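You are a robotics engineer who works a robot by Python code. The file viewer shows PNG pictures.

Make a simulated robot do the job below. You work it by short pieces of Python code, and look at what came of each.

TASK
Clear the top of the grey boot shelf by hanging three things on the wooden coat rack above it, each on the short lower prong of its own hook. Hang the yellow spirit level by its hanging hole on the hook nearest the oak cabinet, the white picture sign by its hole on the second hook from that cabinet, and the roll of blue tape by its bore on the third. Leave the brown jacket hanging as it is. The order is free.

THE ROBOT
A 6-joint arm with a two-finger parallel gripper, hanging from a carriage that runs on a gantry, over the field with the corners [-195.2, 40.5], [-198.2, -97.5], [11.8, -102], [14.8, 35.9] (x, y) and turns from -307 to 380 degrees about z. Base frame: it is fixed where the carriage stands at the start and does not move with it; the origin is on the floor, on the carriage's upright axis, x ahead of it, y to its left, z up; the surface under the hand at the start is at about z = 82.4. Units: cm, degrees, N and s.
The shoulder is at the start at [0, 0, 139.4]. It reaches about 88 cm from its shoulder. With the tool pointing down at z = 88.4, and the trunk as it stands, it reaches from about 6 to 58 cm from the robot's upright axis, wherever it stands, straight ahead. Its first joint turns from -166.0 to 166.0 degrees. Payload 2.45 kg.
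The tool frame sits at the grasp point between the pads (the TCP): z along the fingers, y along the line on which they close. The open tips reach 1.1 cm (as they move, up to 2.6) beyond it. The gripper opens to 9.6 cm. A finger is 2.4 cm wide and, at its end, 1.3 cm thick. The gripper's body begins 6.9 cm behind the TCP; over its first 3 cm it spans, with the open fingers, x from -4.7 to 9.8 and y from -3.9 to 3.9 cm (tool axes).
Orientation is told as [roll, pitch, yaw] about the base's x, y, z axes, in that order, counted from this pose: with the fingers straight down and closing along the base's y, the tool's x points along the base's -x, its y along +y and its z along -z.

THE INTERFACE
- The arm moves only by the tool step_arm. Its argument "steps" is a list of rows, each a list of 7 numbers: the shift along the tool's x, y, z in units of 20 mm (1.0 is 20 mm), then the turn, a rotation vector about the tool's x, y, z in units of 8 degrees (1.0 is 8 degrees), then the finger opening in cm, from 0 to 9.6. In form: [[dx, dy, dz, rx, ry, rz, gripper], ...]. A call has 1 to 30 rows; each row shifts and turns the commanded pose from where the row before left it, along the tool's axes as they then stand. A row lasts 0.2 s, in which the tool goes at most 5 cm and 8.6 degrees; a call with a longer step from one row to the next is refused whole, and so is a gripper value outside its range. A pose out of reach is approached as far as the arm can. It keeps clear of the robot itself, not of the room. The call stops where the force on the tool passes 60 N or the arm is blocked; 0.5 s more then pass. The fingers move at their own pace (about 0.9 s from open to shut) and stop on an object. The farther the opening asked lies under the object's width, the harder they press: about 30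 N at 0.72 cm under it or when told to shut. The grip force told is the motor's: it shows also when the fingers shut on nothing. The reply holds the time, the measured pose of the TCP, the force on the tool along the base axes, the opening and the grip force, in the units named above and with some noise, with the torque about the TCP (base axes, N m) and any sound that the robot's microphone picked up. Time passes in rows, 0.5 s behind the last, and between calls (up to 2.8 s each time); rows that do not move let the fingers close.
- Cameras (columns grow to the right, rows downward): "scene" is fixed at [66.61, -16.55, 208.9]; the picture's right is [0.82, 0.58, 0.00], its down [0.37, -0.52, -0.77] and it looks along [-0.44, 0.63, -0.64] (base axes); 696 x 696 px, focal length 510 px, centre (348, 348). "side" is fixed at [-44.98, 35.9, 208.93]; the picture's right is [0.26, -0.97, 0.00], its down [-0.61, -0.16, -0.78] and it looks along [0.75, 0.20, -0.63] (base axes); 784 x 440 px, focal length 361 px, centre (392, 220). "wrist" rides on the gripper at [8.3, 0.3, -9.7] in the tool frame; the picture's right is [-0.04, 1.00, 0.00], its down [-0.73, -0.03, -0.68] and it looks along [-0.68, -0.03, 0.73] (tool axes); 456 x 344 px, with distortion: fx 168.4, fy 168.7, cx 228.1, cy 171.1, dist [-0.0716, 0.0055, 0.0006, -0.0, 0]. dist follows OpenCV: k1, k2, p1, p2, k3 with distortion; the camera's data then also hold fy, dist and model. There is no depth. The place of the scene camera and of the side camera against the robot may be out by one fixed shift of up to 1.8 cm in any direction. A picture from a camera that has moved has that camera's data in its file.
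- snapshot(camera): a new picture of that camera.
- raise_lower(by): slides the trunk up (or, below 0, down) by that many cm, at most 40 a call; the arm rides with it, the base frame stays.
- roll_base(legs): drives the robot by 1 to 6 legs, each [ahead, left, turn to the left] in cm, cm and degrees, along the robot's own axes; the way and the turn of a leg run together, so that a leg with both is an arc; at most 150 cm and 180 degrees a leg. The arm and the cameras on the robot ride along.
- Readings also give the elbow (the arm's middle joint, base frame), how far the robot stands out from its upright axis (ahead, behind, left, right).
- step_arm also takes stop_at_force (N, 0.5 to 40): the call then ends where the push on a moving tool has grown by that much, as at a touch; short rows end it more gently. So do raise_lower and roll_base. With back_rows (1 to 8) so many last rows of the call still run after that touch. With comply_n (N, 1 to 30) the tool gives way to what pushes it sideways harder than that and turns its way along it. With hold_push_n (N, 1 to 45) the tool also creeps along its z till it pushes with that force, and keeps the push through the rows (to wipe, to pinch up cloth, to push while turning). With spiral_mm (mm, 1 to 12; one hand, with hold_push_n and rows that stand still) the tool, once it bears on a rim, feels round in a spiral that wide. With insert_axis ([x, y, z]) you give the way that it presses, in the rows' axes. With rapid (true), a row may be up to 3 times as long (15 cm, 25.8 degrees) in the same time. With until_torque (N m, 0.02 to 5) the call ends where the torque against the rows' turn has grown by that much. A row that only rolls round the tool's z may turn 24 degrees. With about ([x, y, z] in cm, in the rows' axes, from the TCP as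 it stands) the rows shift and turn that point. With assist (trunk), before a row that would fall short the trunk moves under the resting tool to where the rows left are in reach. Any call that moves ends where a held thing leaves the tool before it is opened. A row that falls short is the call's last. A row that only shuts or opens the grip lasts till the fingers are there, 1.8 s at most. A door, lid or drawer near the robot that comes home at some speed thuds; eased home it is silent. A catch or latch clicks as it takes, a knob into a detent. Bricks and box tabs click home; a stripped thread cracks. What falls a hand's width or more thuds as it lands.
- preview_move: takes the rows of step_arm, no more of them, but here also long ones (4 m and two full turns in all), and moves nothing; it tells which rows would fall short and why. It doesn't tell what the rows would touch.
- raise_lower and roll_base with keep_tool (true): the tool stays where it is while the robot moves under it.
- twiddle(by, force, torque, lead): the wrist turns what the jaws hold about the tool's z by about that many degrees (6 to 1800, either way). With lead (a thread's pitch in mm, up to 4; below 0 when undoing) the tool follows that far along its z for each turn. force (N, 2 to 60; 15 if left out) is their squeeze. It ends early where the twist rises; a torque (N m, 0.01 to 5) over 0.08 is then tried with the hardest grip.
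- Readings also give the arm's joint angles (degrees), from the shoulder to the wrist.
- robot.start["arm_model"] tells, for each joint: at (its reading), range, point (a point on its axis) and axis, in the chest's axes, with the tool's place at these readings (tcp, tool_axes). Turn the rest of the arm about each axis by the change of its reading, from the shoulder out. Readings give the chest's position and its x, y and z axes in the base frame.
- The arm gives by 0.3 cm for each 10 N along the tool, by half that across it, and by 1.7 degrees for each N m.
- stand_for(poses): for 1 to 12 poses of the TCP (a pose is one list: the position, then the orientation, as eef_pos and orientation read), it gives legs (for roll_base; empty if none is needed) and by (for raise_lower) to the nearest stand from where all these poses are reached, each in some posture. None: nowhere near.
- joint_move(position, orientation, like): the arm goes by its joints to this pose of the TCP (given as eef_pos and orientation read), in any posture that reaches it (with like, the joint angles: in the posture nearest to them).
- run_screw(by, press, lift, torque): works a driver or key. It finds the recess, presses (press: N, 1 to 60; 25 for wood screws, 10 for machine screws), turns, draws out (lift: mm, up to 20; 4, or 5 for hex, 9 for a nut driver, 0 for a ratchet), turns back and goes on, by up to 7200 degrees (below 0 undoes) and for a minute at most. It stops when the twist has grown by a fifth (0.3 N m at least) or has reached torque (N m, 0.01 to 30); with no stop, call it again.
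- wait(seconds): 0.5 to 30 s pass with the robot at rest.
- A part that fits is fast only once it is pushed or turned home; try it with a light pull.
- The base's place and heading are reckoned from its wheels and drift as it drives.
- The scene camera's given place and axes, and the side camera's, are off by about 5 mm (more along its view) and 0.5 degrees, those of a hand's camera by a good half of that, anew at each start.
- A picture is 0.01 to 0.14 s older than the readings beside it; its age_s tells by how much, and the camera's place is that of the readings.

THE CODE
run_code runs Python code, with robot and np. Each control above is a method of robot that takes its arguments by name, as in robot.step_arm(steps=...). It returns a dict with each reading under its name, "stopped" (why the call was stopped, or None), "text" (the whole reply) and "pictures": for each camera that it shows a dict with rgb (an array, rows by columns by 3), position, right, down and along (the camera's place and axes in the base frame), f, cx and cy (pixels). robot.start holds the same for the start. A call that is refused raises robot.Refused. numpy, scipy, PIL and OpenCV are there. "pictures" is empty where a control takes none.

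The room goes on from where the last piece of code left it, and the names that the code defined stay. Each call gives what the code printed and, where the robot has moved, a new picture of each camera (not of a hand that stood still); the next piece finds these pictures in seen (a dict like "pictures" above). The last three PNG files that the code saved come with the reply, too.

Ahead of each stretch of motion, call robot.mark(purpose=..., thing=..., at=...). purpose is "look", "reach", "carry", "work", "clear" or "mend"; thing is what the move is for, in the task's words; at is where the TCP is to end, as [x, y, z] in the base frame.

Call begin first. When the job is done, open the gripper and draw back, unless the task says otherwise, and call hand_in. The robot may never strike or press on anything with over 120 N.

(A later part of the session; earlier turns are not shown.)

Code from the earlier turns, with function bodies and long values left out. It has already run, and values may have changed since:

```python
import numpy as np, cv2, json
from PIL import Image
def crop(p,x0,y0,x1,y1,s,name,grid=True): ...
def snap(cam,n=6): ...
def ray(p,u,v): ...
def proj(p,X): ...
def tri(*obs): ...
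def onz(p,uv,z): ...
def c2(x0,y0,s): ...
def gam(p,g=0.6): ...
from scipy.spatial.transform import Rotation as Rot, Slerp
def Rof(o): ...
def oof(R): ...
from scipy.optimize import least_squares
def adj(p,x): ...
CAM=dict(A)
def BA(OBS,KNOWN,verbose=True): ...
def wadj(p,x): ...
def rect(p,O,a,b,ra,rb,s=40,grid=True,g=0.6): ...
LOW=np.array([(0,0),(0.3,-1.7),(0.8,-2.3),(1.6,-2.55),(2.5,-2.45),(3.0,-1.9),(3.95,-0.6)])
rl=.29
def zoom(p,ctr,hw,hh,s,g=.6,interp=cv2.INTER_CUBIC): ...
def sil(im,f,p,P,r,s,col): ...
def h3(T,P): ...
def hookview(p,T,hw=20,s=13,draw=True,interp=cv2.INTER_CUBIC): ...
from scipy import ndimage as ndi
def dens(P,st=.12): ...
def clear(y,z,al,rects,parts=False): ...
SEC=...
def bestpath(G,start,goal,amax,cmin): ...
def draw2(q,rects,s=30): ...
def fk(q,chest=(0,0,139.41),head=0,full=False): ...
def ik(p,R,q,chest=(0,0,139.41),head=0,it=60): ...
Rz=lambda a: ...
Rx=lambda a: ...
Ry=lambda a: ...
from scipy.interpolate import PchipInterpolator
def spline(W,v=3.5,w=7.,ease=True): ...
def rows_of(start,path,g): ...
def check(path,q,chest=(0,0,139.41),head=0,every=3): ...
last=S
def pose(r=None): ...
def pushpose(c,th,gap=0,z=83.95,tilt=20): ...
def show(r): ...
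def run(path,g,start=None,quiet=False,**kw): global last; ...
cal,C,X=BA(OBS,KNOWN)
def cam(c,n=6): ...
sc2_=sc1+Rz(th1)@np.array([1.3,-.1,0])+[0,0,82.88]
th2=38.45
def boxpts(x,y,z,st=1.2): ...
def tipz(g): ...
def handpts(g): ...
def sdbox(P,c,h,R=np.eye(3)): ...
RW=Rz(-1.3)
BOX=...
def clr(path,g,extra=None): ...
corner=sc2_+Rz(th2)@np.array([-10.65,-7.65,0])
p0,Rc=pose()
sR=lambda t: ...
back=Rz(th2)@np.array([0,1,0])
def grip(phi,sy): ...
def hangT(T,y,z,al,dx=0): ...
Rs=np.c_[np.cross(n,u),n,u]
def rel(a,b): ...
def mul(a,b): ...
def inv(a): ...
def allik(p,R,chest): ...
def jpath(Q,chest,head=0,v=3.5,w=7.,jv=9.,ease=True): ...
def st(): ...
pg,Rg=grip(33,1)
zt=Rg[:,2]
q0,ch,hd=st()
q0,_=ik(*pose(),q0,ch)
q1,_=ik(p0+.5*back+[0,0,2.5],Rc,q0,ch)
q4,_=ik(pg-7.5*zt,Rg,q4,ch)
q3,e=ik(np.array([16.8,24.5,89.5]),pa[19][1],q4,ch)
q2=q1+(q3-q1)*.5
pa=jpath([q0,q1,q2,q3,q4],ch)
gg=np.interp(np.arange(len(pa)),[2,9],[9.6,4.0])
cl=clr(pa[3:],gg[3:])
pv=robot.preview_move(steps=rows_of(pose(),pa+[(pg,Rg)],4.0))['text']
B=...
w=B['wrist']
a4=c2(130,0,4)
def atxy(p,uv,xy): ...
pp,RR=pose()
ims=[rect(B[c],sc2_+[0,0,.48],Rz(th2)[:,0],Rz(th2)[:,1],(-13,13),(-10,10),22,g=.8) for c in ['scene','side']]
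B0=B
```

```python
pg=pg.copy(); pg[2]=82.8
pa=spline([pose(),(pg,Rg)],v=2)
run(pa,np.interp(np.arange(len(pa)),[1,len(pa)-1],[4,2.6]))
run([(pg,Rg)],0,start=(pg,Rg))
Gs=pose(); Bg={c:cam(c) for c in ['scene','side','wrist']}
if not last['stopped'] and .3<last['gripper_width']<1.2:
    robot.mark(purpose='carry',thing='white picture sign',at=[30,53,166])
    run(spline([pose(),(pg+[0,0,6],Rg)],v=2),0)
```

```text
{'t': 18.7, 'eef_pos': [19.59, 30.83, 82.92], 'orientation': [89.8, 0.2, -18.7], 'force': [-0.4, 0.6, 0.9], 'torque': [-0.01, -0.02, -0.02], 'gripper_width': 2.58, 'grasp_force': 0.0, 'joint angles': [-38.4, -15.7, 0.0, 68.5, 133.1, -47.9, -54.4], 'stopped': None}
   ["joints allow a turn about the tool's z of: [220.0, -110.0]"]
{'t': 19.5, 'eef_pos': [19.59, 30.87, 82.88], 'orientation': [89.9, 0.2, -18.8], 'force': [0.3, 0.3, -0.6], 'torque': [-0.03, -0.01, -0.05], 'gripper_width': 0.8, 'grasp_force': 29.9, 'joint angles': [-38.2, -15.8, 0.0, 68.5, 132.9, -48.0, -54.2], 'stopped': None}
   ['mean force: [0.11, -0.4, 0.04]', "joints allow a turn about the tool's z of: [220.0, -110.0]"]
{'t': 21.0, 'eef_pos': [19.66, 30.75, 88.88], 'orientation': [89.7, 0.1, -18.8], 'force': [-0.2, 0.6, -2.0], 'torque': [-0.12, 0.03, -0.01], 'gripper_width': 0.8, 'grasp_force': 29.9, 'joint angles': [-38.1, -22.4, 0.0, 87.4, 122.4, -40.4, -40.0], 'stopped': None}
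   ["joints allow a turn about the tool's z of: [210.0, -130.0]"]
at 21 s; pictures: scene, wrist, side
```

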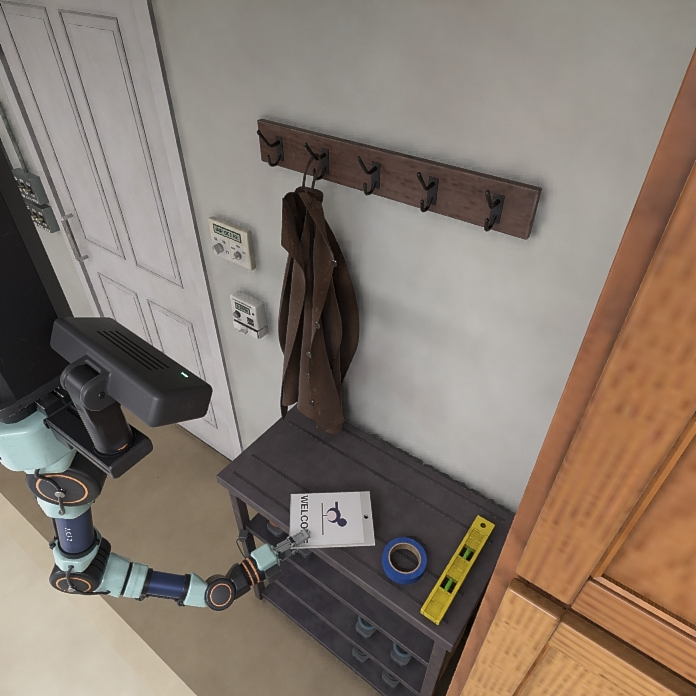

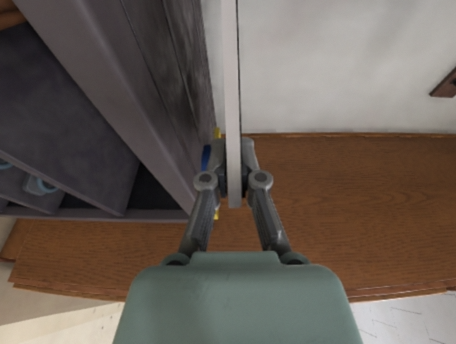

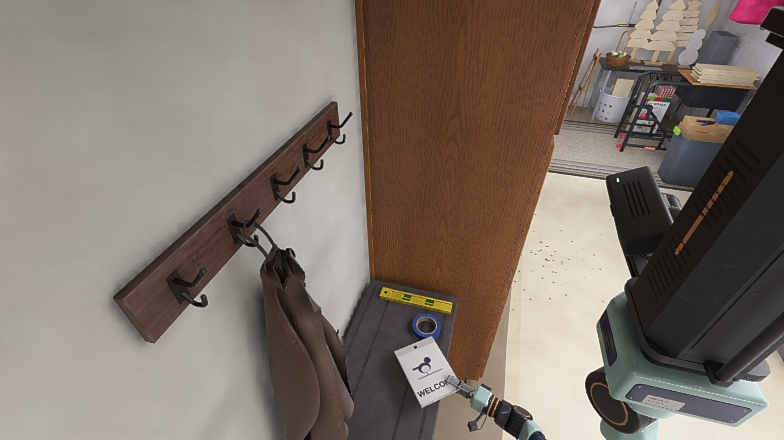

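```python
shole=sc2_+Rz(th2)@np.array([9.1,0,0]); shole[2]=Gs[0][2]
HS=rel((shole,Rs),Gs)   # tool pose in sign frame
print(HS[0])
SEC['sign']=[(.62,1.65,.82),(-20,-.62,.82)]
signpts=(boxpts((-7.7,7.7),(-.45,.45),(-19.8,1.65),1.5)-HS[0])@HS[1]
for a,b in [((212,386),(608,178)),((160,400),(650,166))]: print('head',tri((C['scene'],a),(C['side'],b)))
stand=np.array([13,13,0.])
q0,ch,hd=st(); q0,_=ik(*pose(),q0,ch)
pre=mul(hangT(X['tip2']-stand,-9,.6,85),HS)
q3,e=ik(*pre,[-34,72,0,115,87,-86,95],ch); print(q3,e)
pa=jpath([q0,q3],ch,v=4.5)
del BOX['sign']
print(clr(pa,.8),clr(pa,.8,signpts))
for (p,R) in pa[::3]: print(p,R[:,1],mul((p,R),inv(HS))[0])
pb=spline([pose(),(np.array([24,36,125.]),Slerp([0,1],Rot.from_matrix([Rg,pre[1]]))(.45).as_matrix()),pre],v=4.5); q=check(pb,q0,ch); print(clr(pb,.8),clr(pb,.8,signpts))
hp=[mul(hangT(X['tip2']-stand,*a),HS) for a in [(0,.7,85),(.2,-1.2,78),(.4,-1.7,62),(.64,-2.05,48),(.9,-2.3,32),(1.2,-2.45,20),(1.4,-2.5,12)]]
check(hp,q,ch,every=1)
print(robot.preview_move(steps=rows_of(pose(),pb[1::2]+hp,0))['text'])
```

```text
[  5.55   0.   -17.24]
head (array([ 30.78,   8.  , 167.03]), array([0.53, 0.53]))
head (array([ 31.11,   1.35, 170.62]), array([0.47, 0.47]))
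[-23.19  73.68   0.   121.24  97.03 -83.89 102.34] 1.9789938388076824e-05
{'shelf': (5.4, 0), 'wall': (31.9, 10), 'cab': (15.0, 15), 'jacket': (27.3, 18), 'hooks': (28.5, 16)} {'shelf': (7.1, 0), 'wall': (15.1, 8), 'cab': (18.0, 7), 'jacket': (9.3, 17), 'hooks': (12.0, 15)}
[20.4  31.4  89.91] [ 0.01 -0.02  1.  ] [30.37 46.53 90.24]
[25.72 35.91 98.96] [ 0.02 -0.22  0.98] [ 34.59  51.36 102.27]
[ 30.11  39.32 110.54] [ 0.06 -0.39  0.92] [ 36.85  54.9  116.85]
[ 32.38  40.84 123.09] [ 0.11 -0.5   0.86] [ 36.08  56.39 131.62]
[ 32.12  40.45 135.92] [ 0.16 -0.51  0.85] [ 32.08  55.95 145.31]
[ 29.01  38.24 148.17] [ 0.16 -0.43  0.89] [ 25.25  53.91 156.43]
[ 23.31  34.68 158.29] [ 0.09 -0.26  0.96] [ 17.4   51.03 163.38]
[ 17.41  31.3  164.29] [ 0.01 -0.1   0.99] [ 12.04  48.5  166.15]
0 [20.  31.1 90.2] [-37. -22.  90. 119. -40. -36.] err0.00 dq5 elb [ -8.  -6. 105.] wr [13. 10. 90.]
3 [ 22.3  33.6 101.3] [-34. -20. 110.  91. -45.  -1.] err0.00 dq12 elb [ -7.  -5. 105.] wr [ 18.  12. 101.]
6 [ 23.7  35.5 114.1] [-31. -11. 126.  76. -59.  28.] err0.00 dq9 elb [ -3.  -2. 104.] wr [ 22.  13. 114.]
9 [ 24.   36.  127.1] [-28.   7. 135.  73. -74.  53.] err0.00 dq8 elb [  7.   4. 105.] wr [ 26.  14. 126.]
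12 [ 22.9  35.3 140. ] [-26.  29. 136.  79. -84.  75.] err0.00 dq8 elb [ 18.   9. 110.] wr [ 28.  14. 139.]
15 [ 20.3  33.6 152.7] [-25.  52. 131.  88. -87.  92.] err0.00 dq8 elb [ 28.  13. 121.] wr [ 29.  13. 151.]
18 [ 17.1  31.2 163.5] [-23.  71. 123.  96. -84. 102.] err0.00 dq5 elb [ 32.  14. 132.] wr [ 28.  12. 162.]
19 [ 16.7  30.9 164.9] [-23.  74. 121.  97. -84. 102.] err0.00 dq2 elb [ 32.  14. 133.] wr [ 28.  12. 163.]
max dq 13
{'shelf': (5.9, 0), 'wall': (37.5, 9), 'cab': (26.4, 16), 'jacket': (26.6, 11), 'hooks': (31.5, 15)} {'shelf': (7.3, 0), 'wall': (17.4, 8), 'cab': (25.0, 3), 'jacket': (6.8, 15), 'hooks': (14.5, 16)}
0 [ 16.9  39.9 165. ] [-37.  73. 113.  85. -86.  94.] err0.00 dq13 elb [ 28.  21. 133.] wr [ 28.  21. 163.]
1 [ 16.9  40.4 161. ] [-38.  63. 119.  84. -80.  85.] err0.00 dq10 elb [ 26.  20. 127.] wr [ 28.  22. 157.]
2 [ 16.9  42.2 156. ] [-42.  48. 121.  88. -66.  62.] err0.00 dq24 elb [ 21.  19. 118.] wr [ 29.  25. 147.]
3 [ 17.   44.9 152.2] [-47.  39. 114. 101. -57.  32.] err0.00 dq29 elb [ 17.  18. 114.] wr [ 29.  31. 140.]
4 [ 17.1  48.8 148.8] [-53.  38.  98. 123. -57.  -6.] err0.00 dq38 elb [ 15.  20. 114.] wr [ 29.  39. 133.]
5 [ 17.2  52.4 147.1] [-58.  43.  81. 138. -66. -32.] err0.00 dq25 elb [ 14.  23. 116.] wr [ 29.  46. 130.]
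6 [ 17.2  54.9 146.4] [-60.  49.  65. 145. -76. -46.] err0.00 dq16 elb [ 15.  25. 119.] wr [ 29.  51. 128.]
max dq 38
every row is in reach
at 21 s; pictures: scene, wrist, side
```

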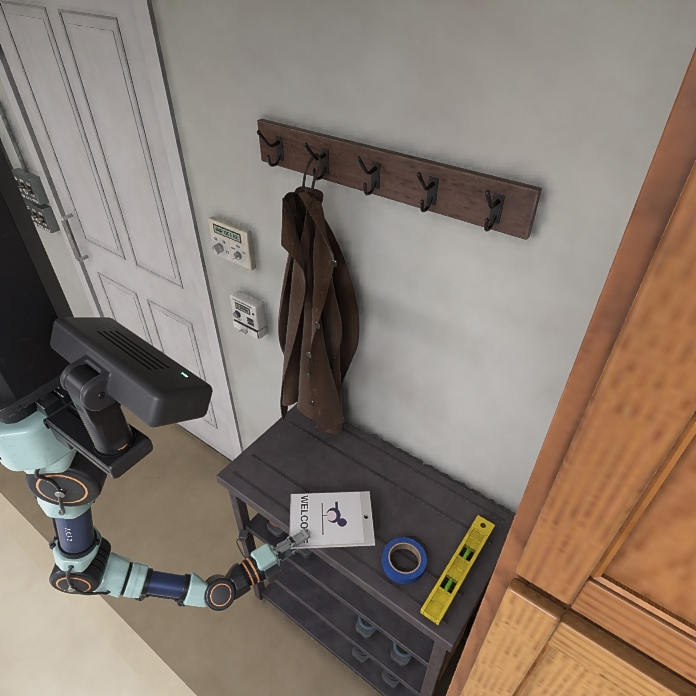

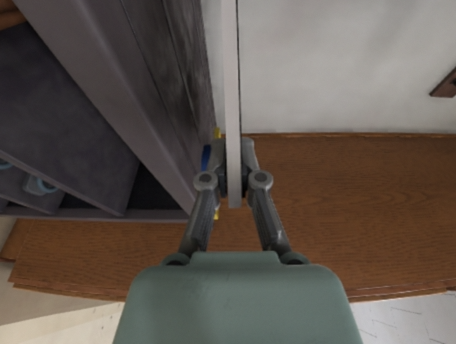

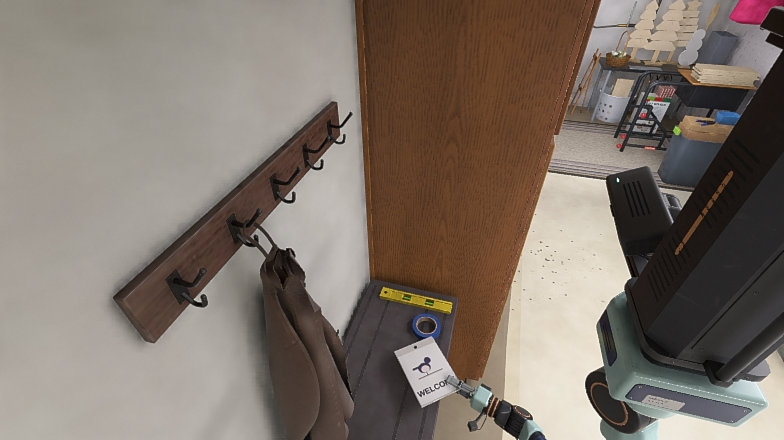

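```python
Rm=Slerp([0,1],Rot.from_matrix([Rg,pre[1]]))(.65).as_matrix()
pb=spline([pose(),(np.array([20.5,34.5,138.]),Rm)],v=4.2); print(clr(pb,.8,signpts))
print(robot.preview_move(steps=rows_of(pose(),pb,0))['text'])
run(pb,0)
if not last['stopped']:
    Bm={c:cam(c) for c in ['scene','side','wrist']}; Tm=pose()
    last=robot.roll_base(legs=[[13,13,0]]); show(last); print(last['robot x, y, heading'],last['chest position'])
```

```text
{'shelf': (7.4, 0), 'wall': (19.9, 12), 'cab': (26.2, 0), 'jacket': (7.5, 13), 'hooks': (25.1, 13)}
every row is in reach
{'t': 24.3, 'eef_pos': [20.66, 34.6, 137.86], 'orientation': [93.0, -1.5, 14.2], 'force': [-0.2, -0.8, -1.1], 'torque': [-0.14, -0.04, -0.03], 'gripper_width': 0.8, 'grasp_force': 29.8, 'joint angles': [-26.7, 23.7, 0.0, 141.0, 78.7, -83.8, 73.5], 'stopped': None}
   ["joints allow a turn about the tool's z of: [90.0, -240.0]"]
{'t': 25.9, 'eef_pos': [33.53, 47.65, 137.81], 'orientation': [93.0, -1.5, 14.1], 'force': [0.3, 0.1, -0.6], 'torque': [-0.11, -0.07, 0.01], 'gripper_width': 0.8, 'grasp_force': 30.1, 'joint angles': [-26.8, 23.6, 0.0, 141.0, 78.7, -83.8, 73.4], 'stopped': None}
[12.7, 13.45, -0.1] [13.02, 13.12, 139.29]
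at 26 s; pictures: scene, wrist, side
```

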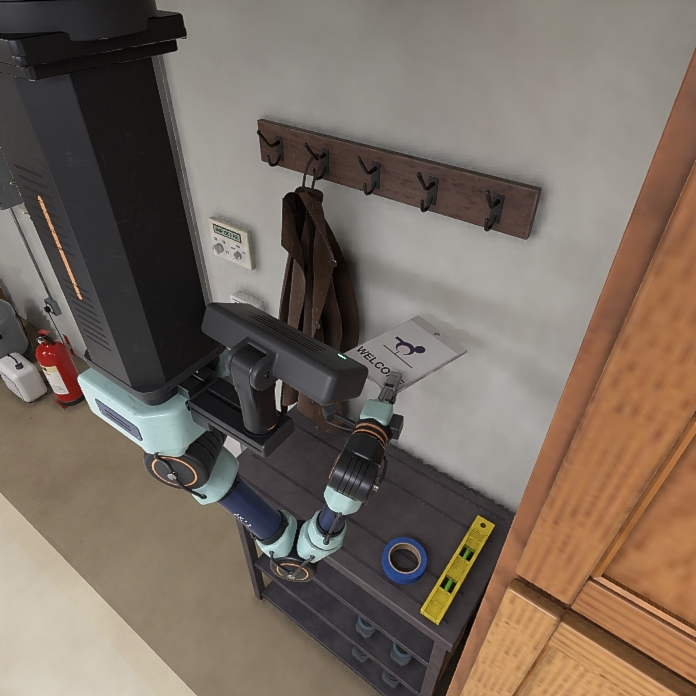

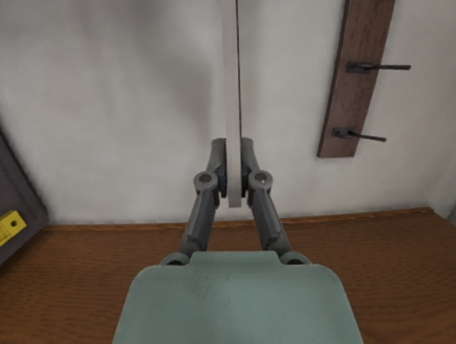

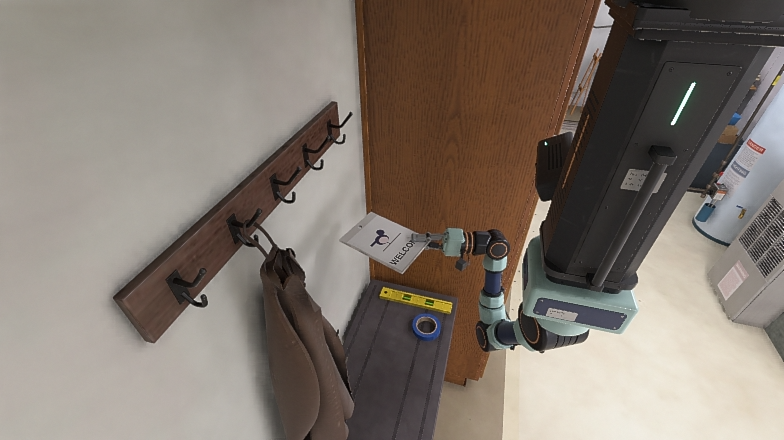

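```python
B3={c:cam(c) for c in ['scene','side','wrist']}; T3=pose(); CAM['w3']=B3['wrist']['raw']
Image.fromarray(np.vstack([np.hstack([hookview(B3['wrist'],X[k],hw=40,s=6.5,draw=d) for d in (False,True)]) for k in ['tip1','tip2']])).save('a.png')
def signrect(Bx,T,ra=(-9,9),rb=(-21,3),s=20):
    O=mul(T,inv(HS)); return np.hstack([rect(Bx[c],O[0]-.42*O[1][:,1],O[1][:,0],O[1][:,2],ra,rb,s,g=.8) for c in ['scene','side']])
Image.fromarray(np.vstack([signrect(Bg,Gs),signrect(B3,T3)])).save('b.png')
pre=mul(hangT(X['tip2'],-4.2,.4,85),HS)
pb=spline([pose(),pre],v=3.5); print(clr(pb,.8,signpts)); q0,ch,hd=st(); check(pb,q0,ch,hd)
pv=robot.preview_move(steps=rows_of(pose(),pb,0))['text']; print(pv)
if pv.startswith('every'): run(pb,0); print(pre[0],oof(pre[1]))
```

```text
{'shelf': (55.9, 0), 'wall': (6.5, 0), 'cab': (21.1, 0), 'jacket': (10.3, 7), 'hooks': (-1.0, 8)}
0 [ 33.4  47.7 138.9] [-27.  26. 141.  79. -84.  75.] err0.00 dq2 elb [ 30.  22. 109.] wr [ 39.  26. 138.]
3 [ 32.1  48.  147.9] [-28.  43. 137.  83. -87.  89.] err0.00 dq7 elb [ 37.  26. 116.] wr [ 40.  27. 147.]
6 [ 30.7  48.4 157.9] [-29.  62. 127.  87. -87.  97.] err0.00 dq6 elb [ 42.  29. 126.] wr [ 41.  29. 156.]
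9 [ 29.8  48.7 164.7] [-31.  73. 118.  90. -86.  98.] err0.00 dq2 elb [ 43.  31. 133.] wr [ 41.  30. 163.]
max dq 7
every row is in reach
{'t': 28.4, 'eef_pos': [29.8, 48.75, 164.83], 'orientation': [94.1, -2.6, 31.3], 'force': [-0.2, 0.2, -1.9], 'torque': [-0.09, -0.05, 0.02], 'gripper_width': 0.8, 'grasp_force': 29.8, 'joint angles': [-30.5, 73.3, 0.0, 117.4, 90.2, -85.8, 98.3], 'stopped': None}
   ["joints allow a turn about the tool's z of: [70.0, -270.0]"]
[ 29.77  48.69 164.66] [94.11 -2.5  31.37]
at 28 s; pictures: scene, wrist, side, a.png, b.png
```

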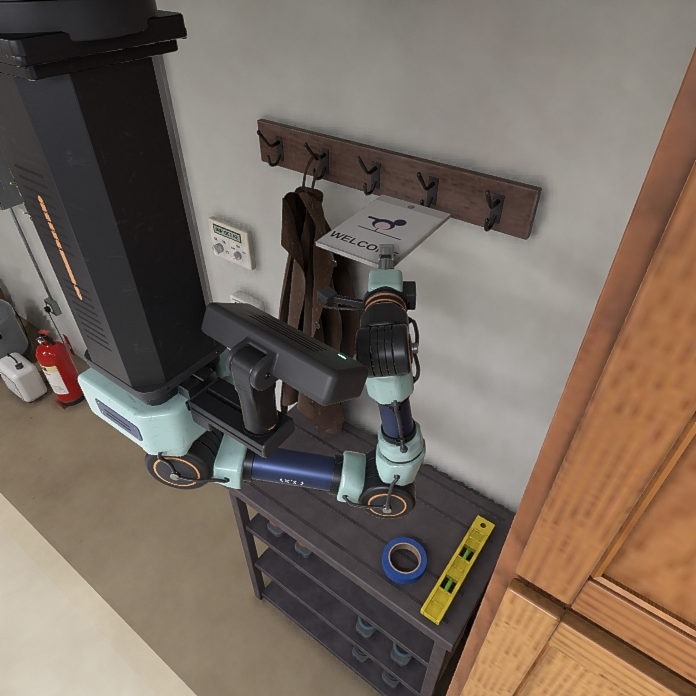

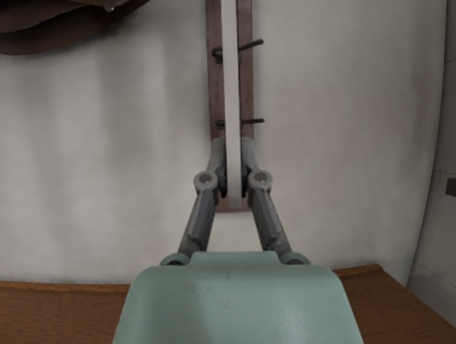

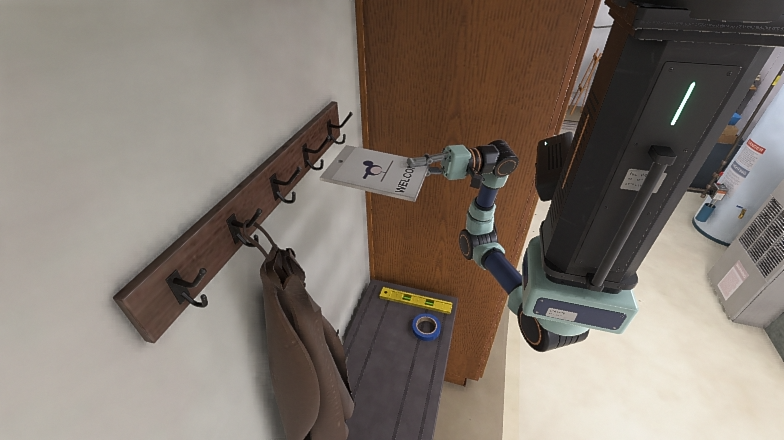

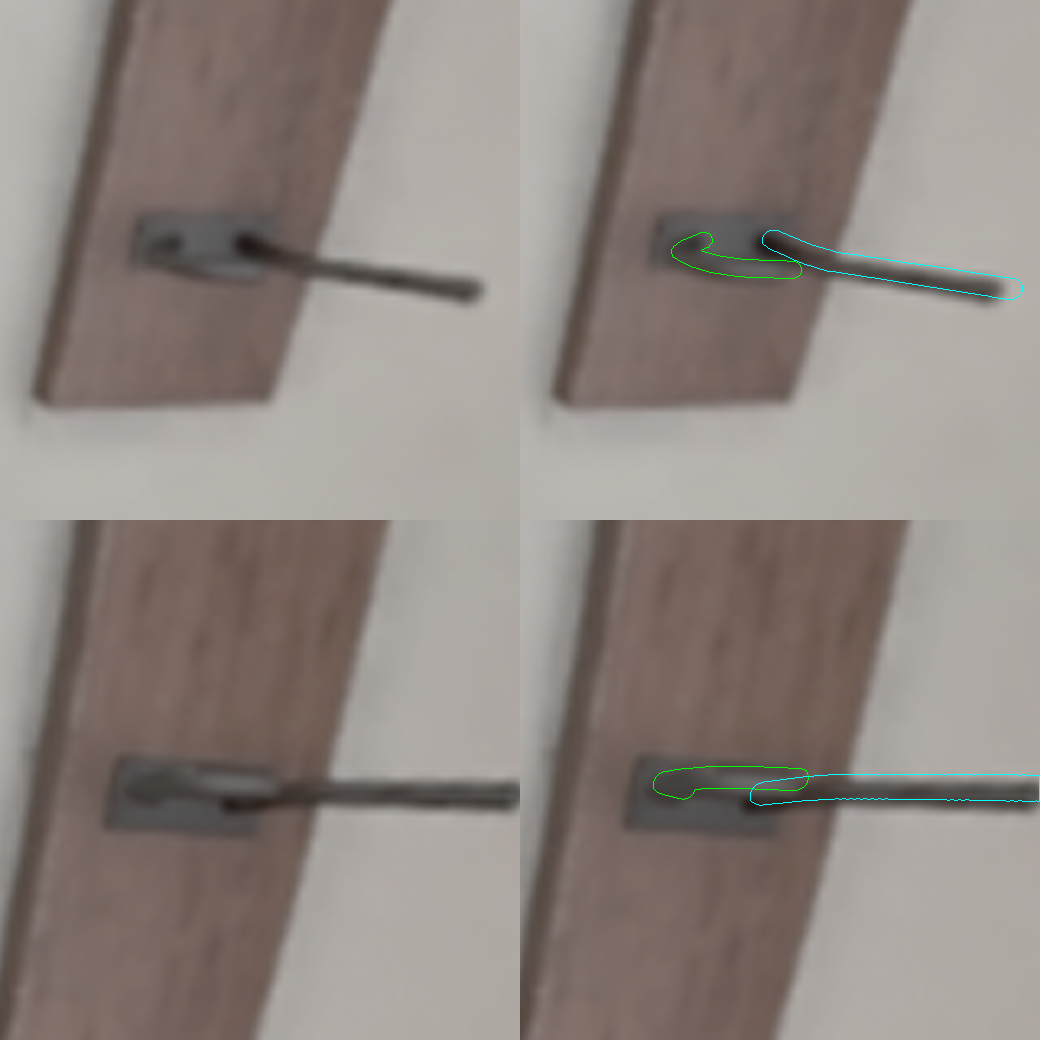

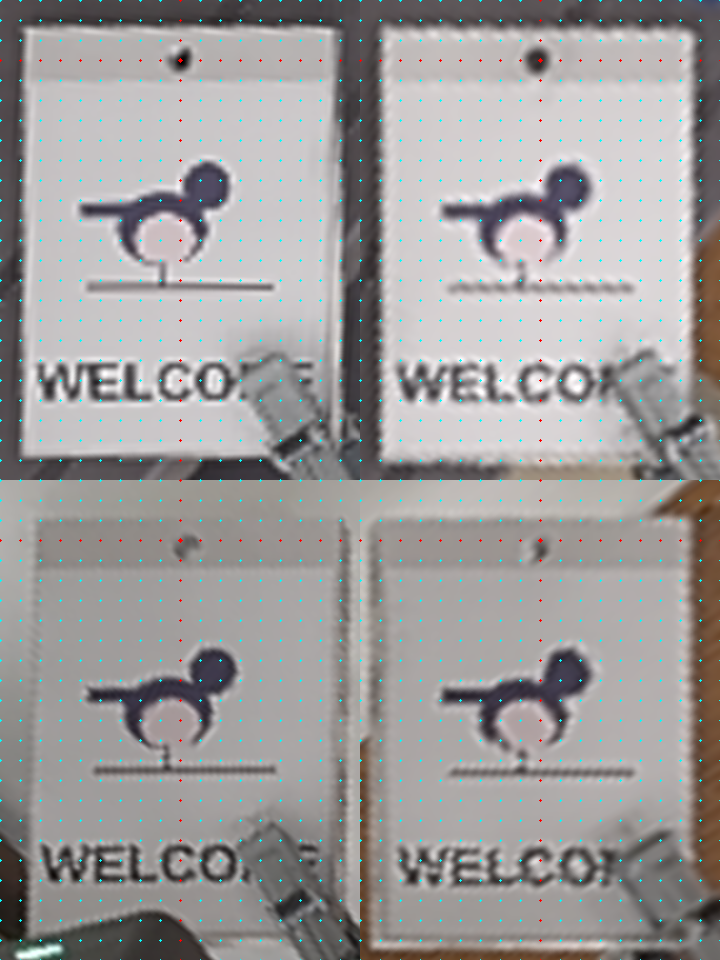

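```python
def readings(n=20):
    rs=[robot.snapshot(camera='wrist') for _ in range(n)]
    return rs
r=robot.snapshot(camera='wrist'); print([k for k in r], r['text'])
B4={c:cam(c,12) for c in ['scene','side','wrist']}; T4=pose(); CAM['w4']=B4['wrist']['raw']
Image.fromarray(np.vstack([signrect(B0,Gs,(-8.5,8.5),(-8,3),32),signrect(B4,T4,(-8.5,8.5),(-8,6),32)])).save('a.png')
Image.fromarray(np.vstack([np.hstack([hookview(B4['wrist'],X[k],hw=40,s=6.5,draw=d) for d in (False,True)]) for k in ['tip1','tip2']])).save('b.png')
def samp(p,P,sig=.6):
    key='g%.1f'%sig
    if key not in p: p[key]=ndi.spline_filter(ndi.gaussian_filter(p['rgb'].astype(float).mean(2),sig))
    uv=proj(p,P); return ndi.map_coordinates(p[key],[uv[:,1],uv[:,0]],order=3,prefilter=False,mode='nearest')
def pert(O,x): return O[0]+RW@x[:3],O[1]@Rot.from_rotvec(np.radians(x[3:6])).as_matrix()
def track(Bx,O,pts,tmpl,rotprior=1.,cams=('scene','side')):
    D=np.c_[tmpl,np.ones(len(pts)),pts[:,0],pts[:,2]]; Q=np.linalg.qr(D)[0]
    def res(x):
        o=pert(O,x); P=o[0]+pts@o[1].T; out=[]
        for c in cams: v=samp(Bx[c],P); out.append((v-Q@(Q.T@v))/20)
        return np.concatenate(out+[x[3:6]/rotprior])
    s=least_squares(res,np.zeros(6)+1e-3,diff_step=None,x_scale=[.1]*3+[.5]*3); return pert(O,s.x),s.x,np.sqrt(np.mean(s.fun**2))*20
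gp=np.array([(a,-.42,b) for a in np.arange(-6,6,.15) for b in np.arange(-13,-3.5,.15)]+[(a,-.42,b) for a in np.arange(-6.8,1.5,.15) for b in np.arange(-18,-14.3,.15)])
Oref=(np.r_[shole[:2],83.25-.42],Rs)
tm=samp(B0['scene'],Oref[0]+gp@Rs.T)
def inhook(O,T):
    M=RW.T@O[1]; al=np.degrees(np.arctan2(M[1,2],M[2,2])); rest=np.degrees(Rot.from_matrix(Rx(al)@M).as_rotvec())
    return np.r_[RW.T@(O[0]-T),al,rest[1:]]
o,x,e=track(B0,Oref,gp,tm); print('ref',x,e)
for Bx,T in((Bm,Tm),(B3,T3),(B4,T4)):
    o,x,e=track(Bx,mul(T,inv(HS)),gp,tm); print(x,e,inhook(o,X['tip2']))
Image.fromarray(np.hstack([rect(p,O[0]-.42*O[1][:,1],O[1][:,0],O[1][:,2],(-2,2),(-2.5,2.5),70,g=1) for p,O in[(B0['scene'],Oref),(B0['side'],Oref),(B4['scene'],o),(B4['side'],o)]])).save('c.png')
```

```text
['stopped', 'text', 'taken', 'pictures'] taken
ref [-0.03 -0.01 -0.04  0.05  0.03  0.17] 6.329023426891922
[-0.09 -0.22 -0.32 -0.82  0.07 -0.6 ] 8.871682149783366 [ -3.54 -17.81 -27.14  87.16  17.27  -1.18]
[ 0.04 -0.2  -0.28 -0.9   0.01 -0.46] 7.286886546819572 [  9.2   -4.45 -27.15  87.25  17.31  -1.02]
[ 0.2  -0.4  -0.55 -1.14  0.14 -0.53] 6.127910439341625 [ 0.25 -4.54  0.03 86.1   0.2  -0.62]
at 28 s; pictures: a.png, b.png, c.png
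```

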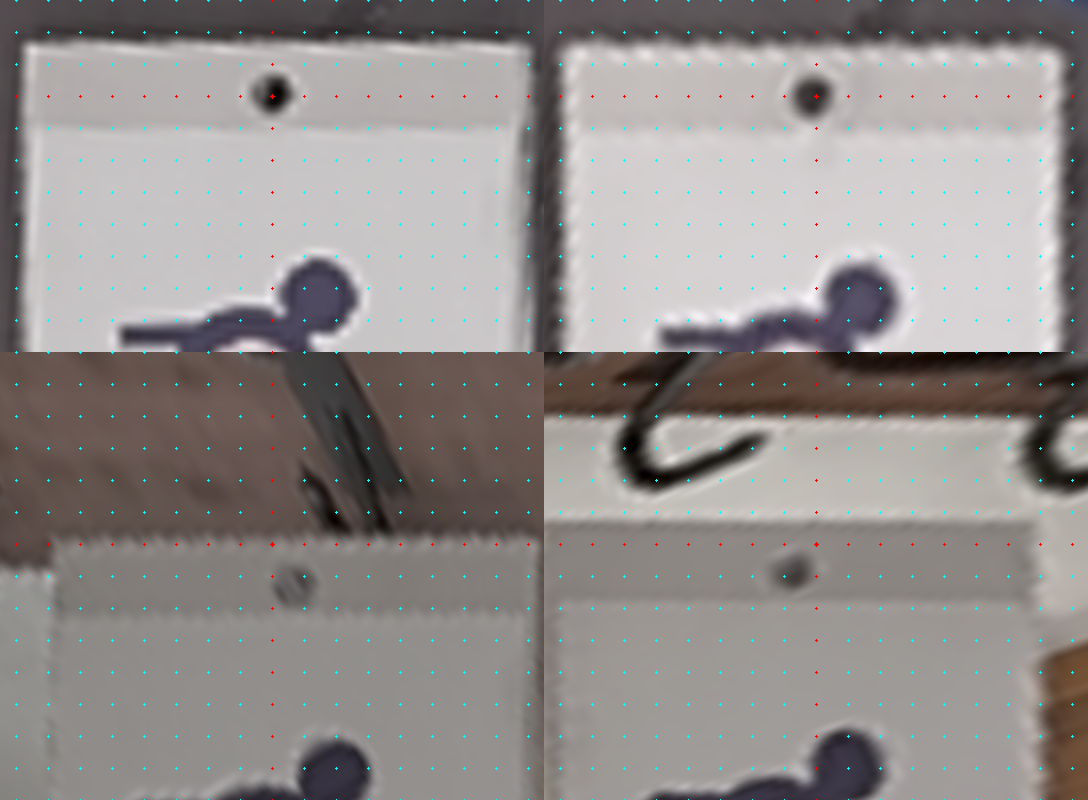

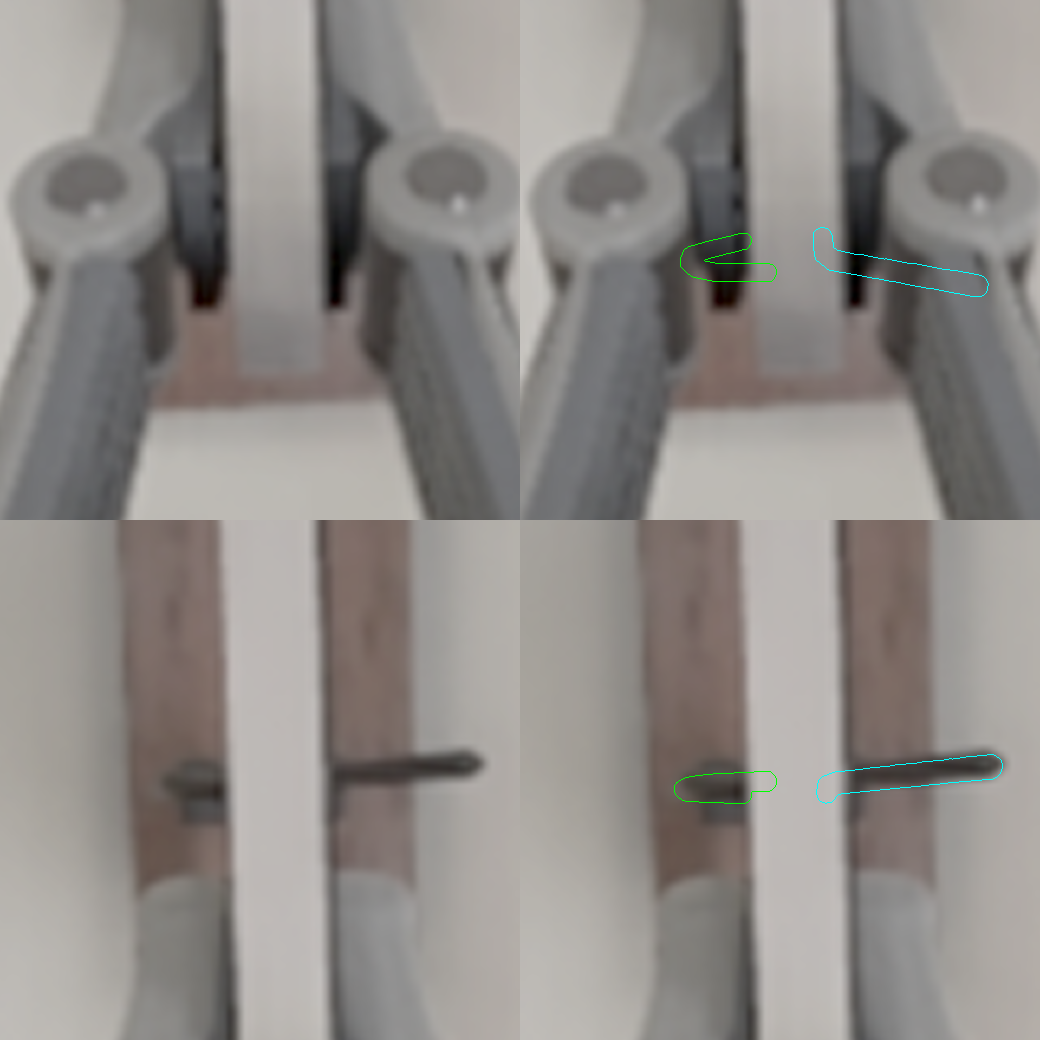

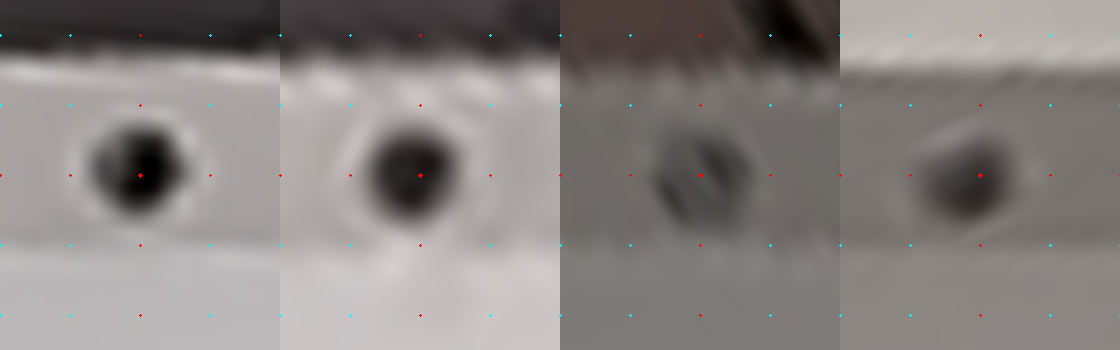

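```python
def hpath(T,O,H,wps,v=.8,w=4.,ease=True):
    # waypoints (y,z,al[,dx]) of the thing's hole; spline in the thing's frame, returned as tool poses
    W=[O]+[hangT(T,*a) for a in wps]
    return [mul(o,H) for o in spline(W,v=v,w=w,ease=ease)]
def seesign(H,n=8):
    Bx={c:cam(c,n) for c in ['scene','side']}; T=pose()
    o,x,e=track(Bx,mul(T,inv(H)),gp,tm); print('corr',x,round(e,1),'in hook',inhook(o,X['tip2']))
    ims=[]
    for c in Bx:
        im,f,_=zoom(Bx[c],proj(Bx[c],X['tip2'])[0],22,22,12,g=.7); im2=im.copy(); sil(im2,f,Bx[c],h3(X['tip2'],LOW),rl,12,(0,255,0))
        an=np.linspace(0,2*np.pi,40); cv2.polylines(im2,[np.round(f(o[0]+np.c_[.64*np.cos(an),-.42+0*an,.64*np.sin(an)]@o[1].T)).astype(np.int32)],True,(255,0,0),1)
        ims.append(np.hstack([im,im2]))
    Image.fromarray(np.vstack(ims)).save('a.png')
    return o,rel(o,T),Bx
H=rel(o,T4)
pb=hpath(X['tip2'],o,H,[(-2.4,.75,85,.03),(0.02,.95,85,.03)],v=.6)
robot.mark(purpose='carry',thing='white picture sign',at=mul(hangT(X['tip2'],1.4,-2.55,12),H)[0].tolist())
run(pb,0,stop_at_force=3)
o,H,Bx=seesign(H)
```

```text
{'t': 31.1, 'eef_pos': [29.74, 53.49, 165.17], 'orientation': [95.2, -2.4, 31.2], 'force': [-0.1, -0.9, -1.3], 'torque': [-0.14, -0.04, 0.03], 'gripper_width': 0.8, 'grasp_force': 30.4, 'joint angles': [-37.1, 73.3, 0.0, 112.6, 83.9, -85.4, 93.4], 'stopped': None}
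   ["joints allow a turn about the tool's z of: [80.0, -260.0]"]
corr [-0.01 -0.11  0.15  0.11 -0.12 -0.11] 5.4 in hook [ 0.1   0.08  0.83 85.17  0.2   0.02]
at 31 s; pictures: scene, wrist, side, a.png
```

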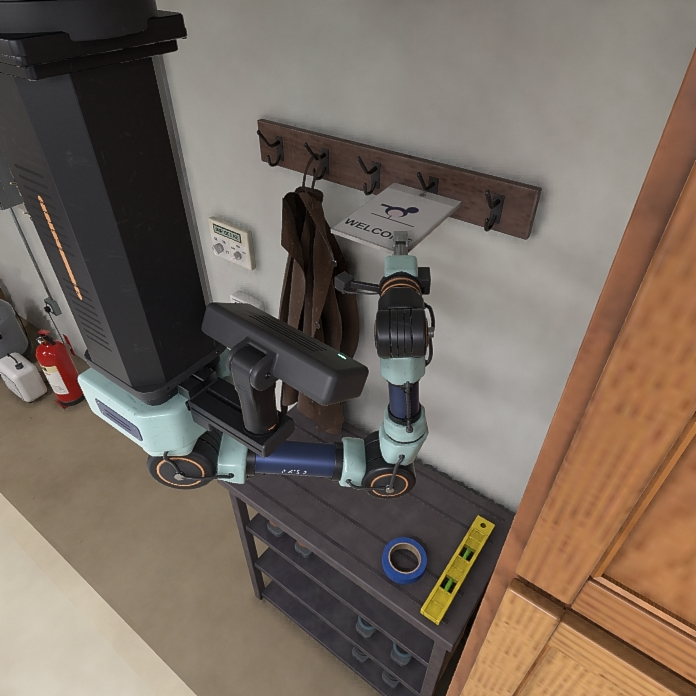

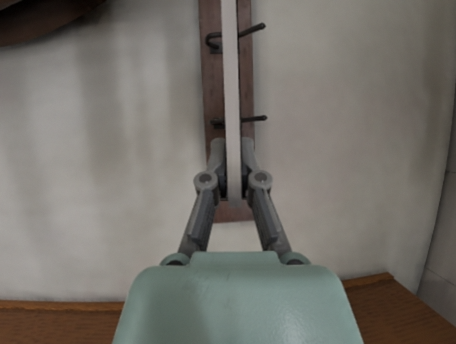

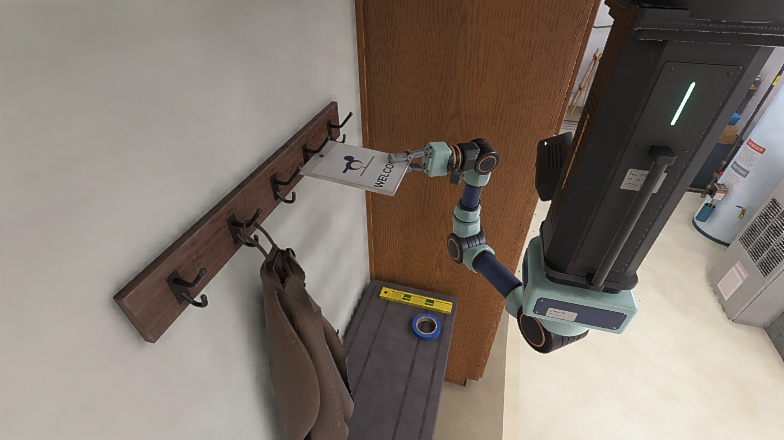

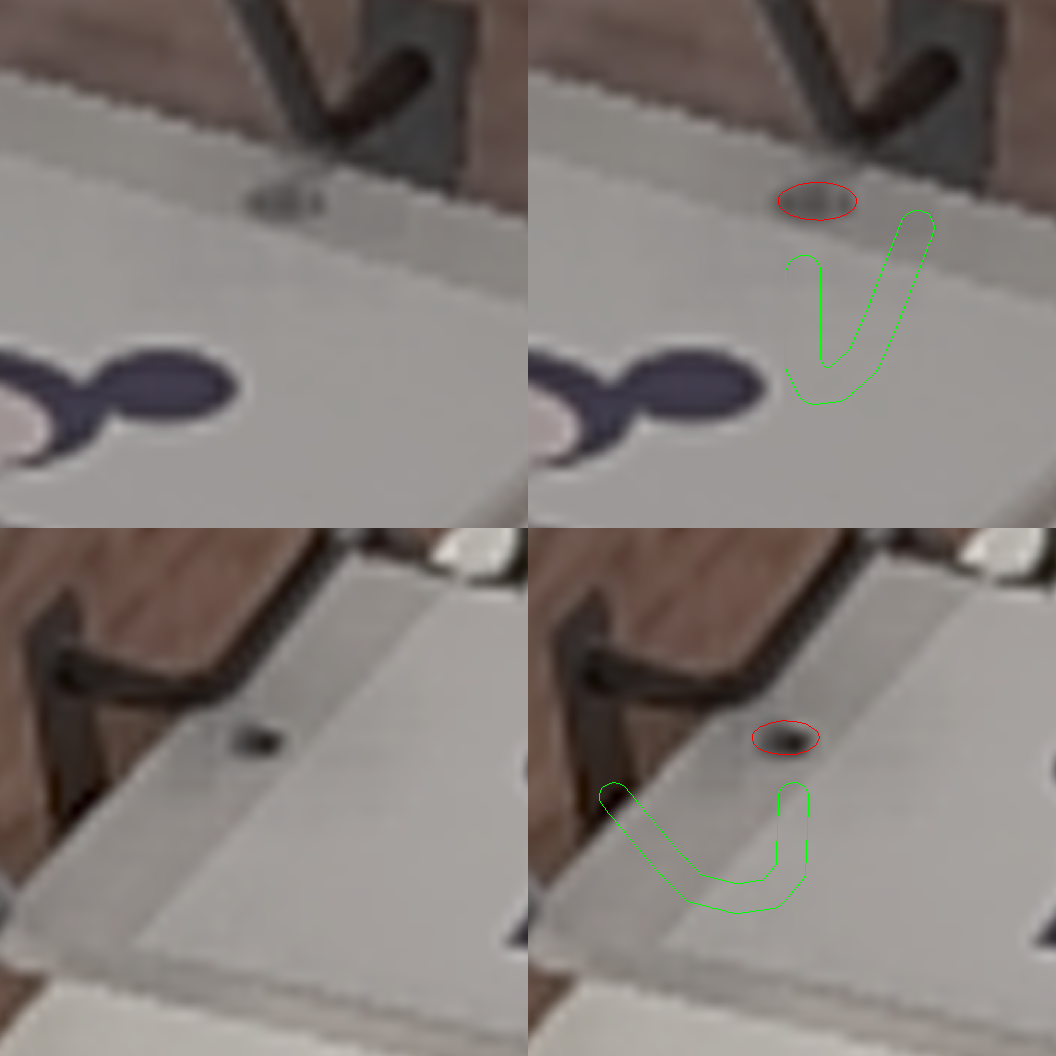

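```python
pb=hpath(X['tip2'],o,H,[(.04,0,84,.04),(.22,-1.1,78,.04)],v=.35,w=2)
run(pb,0,stop_at_force=3)
o,H,Bx=seesign(H)
```

```text
{'t': 33.5, 'eef_pos': [29.79, 53.74, 161.17], 'orientation': [101.2, -6.5, 31.2], 'force': [-0.6, -0.1, -1.2], 'torque': [-0.16, -0.07, 0.03], 'gripper_width': 0.8, 'grasp_force': 30.0, 'joint angles': [-38.2, 62.9, 0.0, 118.5, 84.0, -79.0, 84.8], 'stopped': None}
   ["joints allow a turn about the tool's z of: [80.0, -250.0]"]
corr [-0.06  0.19  0.02 -0.13  0.19 -0.15] 5.6 in hook [-0.06  0.17 -1.08 78.05 -0.11 -0.29]
at 34 s; pictures: scene, wrist, side, a.png
```

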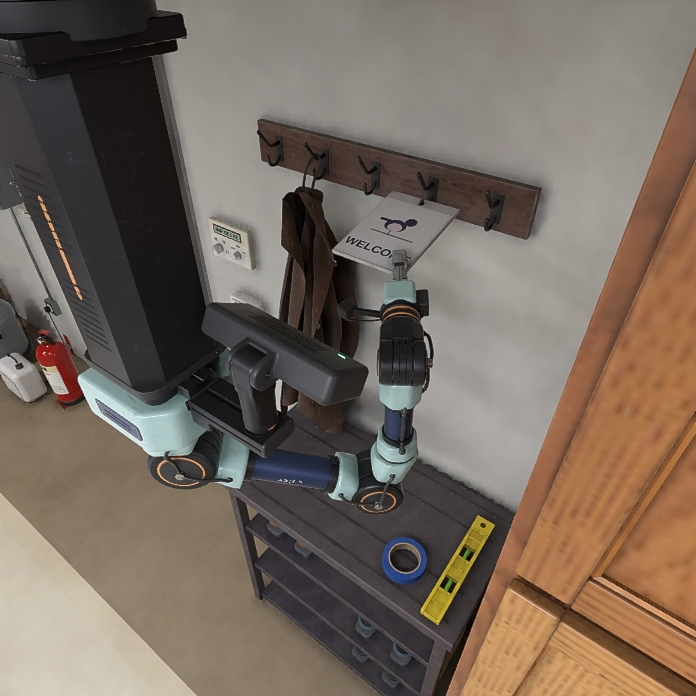

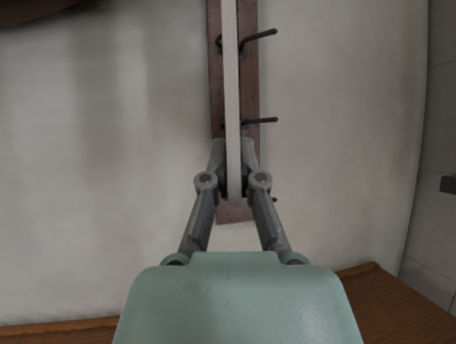

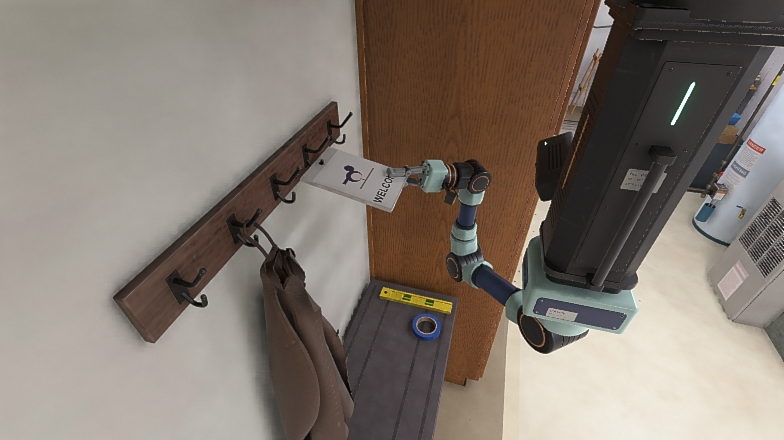

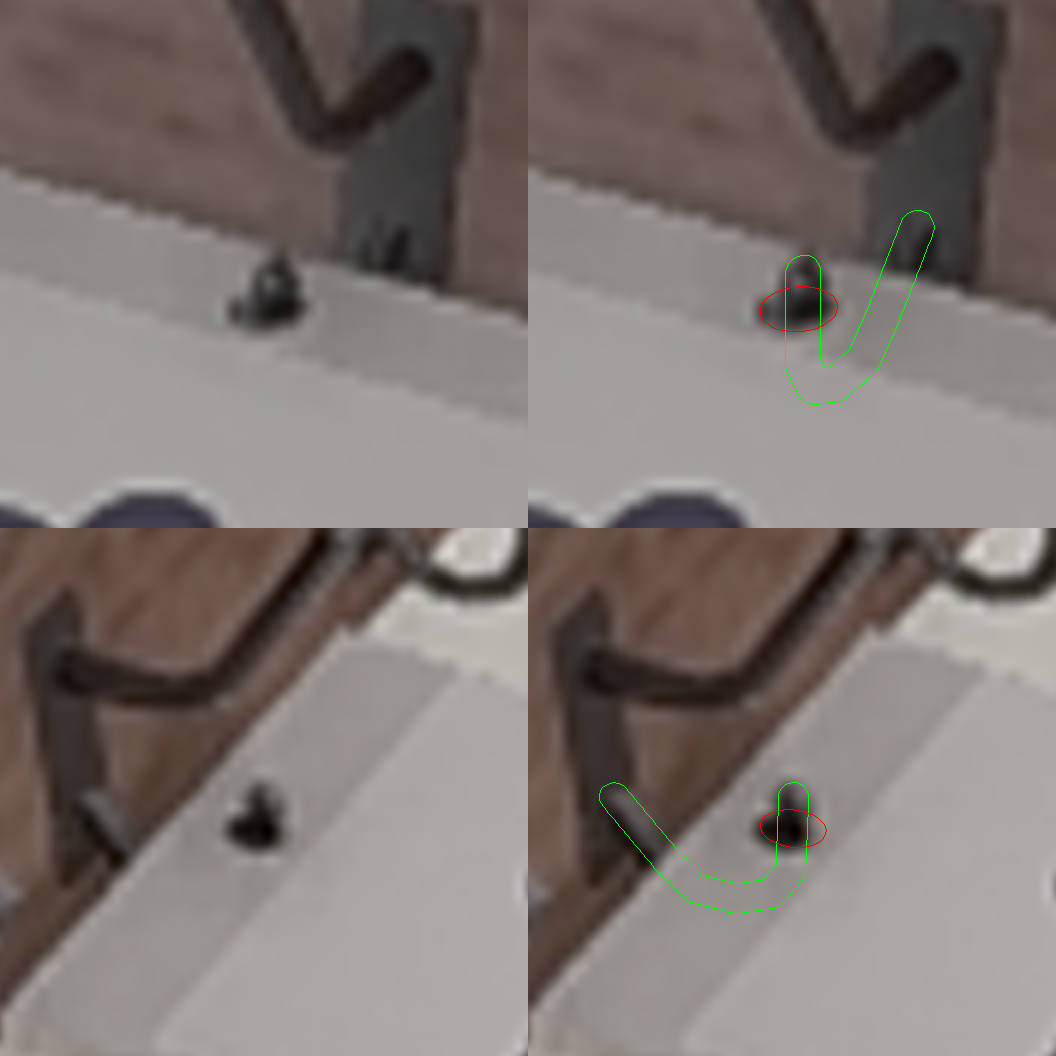

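```python
pb=hpath(X['tip2'],o,H,[(.38,-1.65,63,.04),(.66,-2.07,47,.04),(.95,-2.3,33,.04)],v=.35,w=2.2)
run(pb,0,stop_at_force=5)
o,H,Bx=seesign(H)
if not last['stopped']:
    pb=hpath(X['tip2'],o,H,[(1.35,-2.5,20,.04),(1.7,-2.68,10,.04)],v=.35,w=2.2)
    print(clr(pb,4),robot.preview_move(steps=rows_of(pose(),pb,0))['text'])
    q0,ch,hd=st(); check(pb,q0,ch,hd)
```

```text
{'t': 40.4, 'eef_pos': [29.96, 61.64, 149.58], 'orientation': [143.1, -26.2, 19.1], 'force': [0.5, -3.0, -0.4], 'torque': [-0.12, 0.08, 0.02], 'gripper_width': 0.8, 'grasp_force': 29.7, 'joint angles': [-53.4, 38.1, 0.0, 99.3, 123.0, -56.0, -3.9], 'stopped': "stopped in row 23: the force on the tool changed by as much as was asked; the commanded pose now lies on the row's line, as far along as the tool got"}
   ["joints allow a turn about the tool's z of: [170.0, -160.0]", "stopped in row 23: the force on the tool changed by as much as was asked; the commanded pose now lies on the row's line, as far along as the tool got"]
corr [-0.1  -0.33  0.16  0.14 -0.39  0.1 ] 10.1 in hook [-0.06  0.48 -1.87 33.44 -0.16  0.94]
at 40 s; pictures: scene, wrist, side, a.png
```

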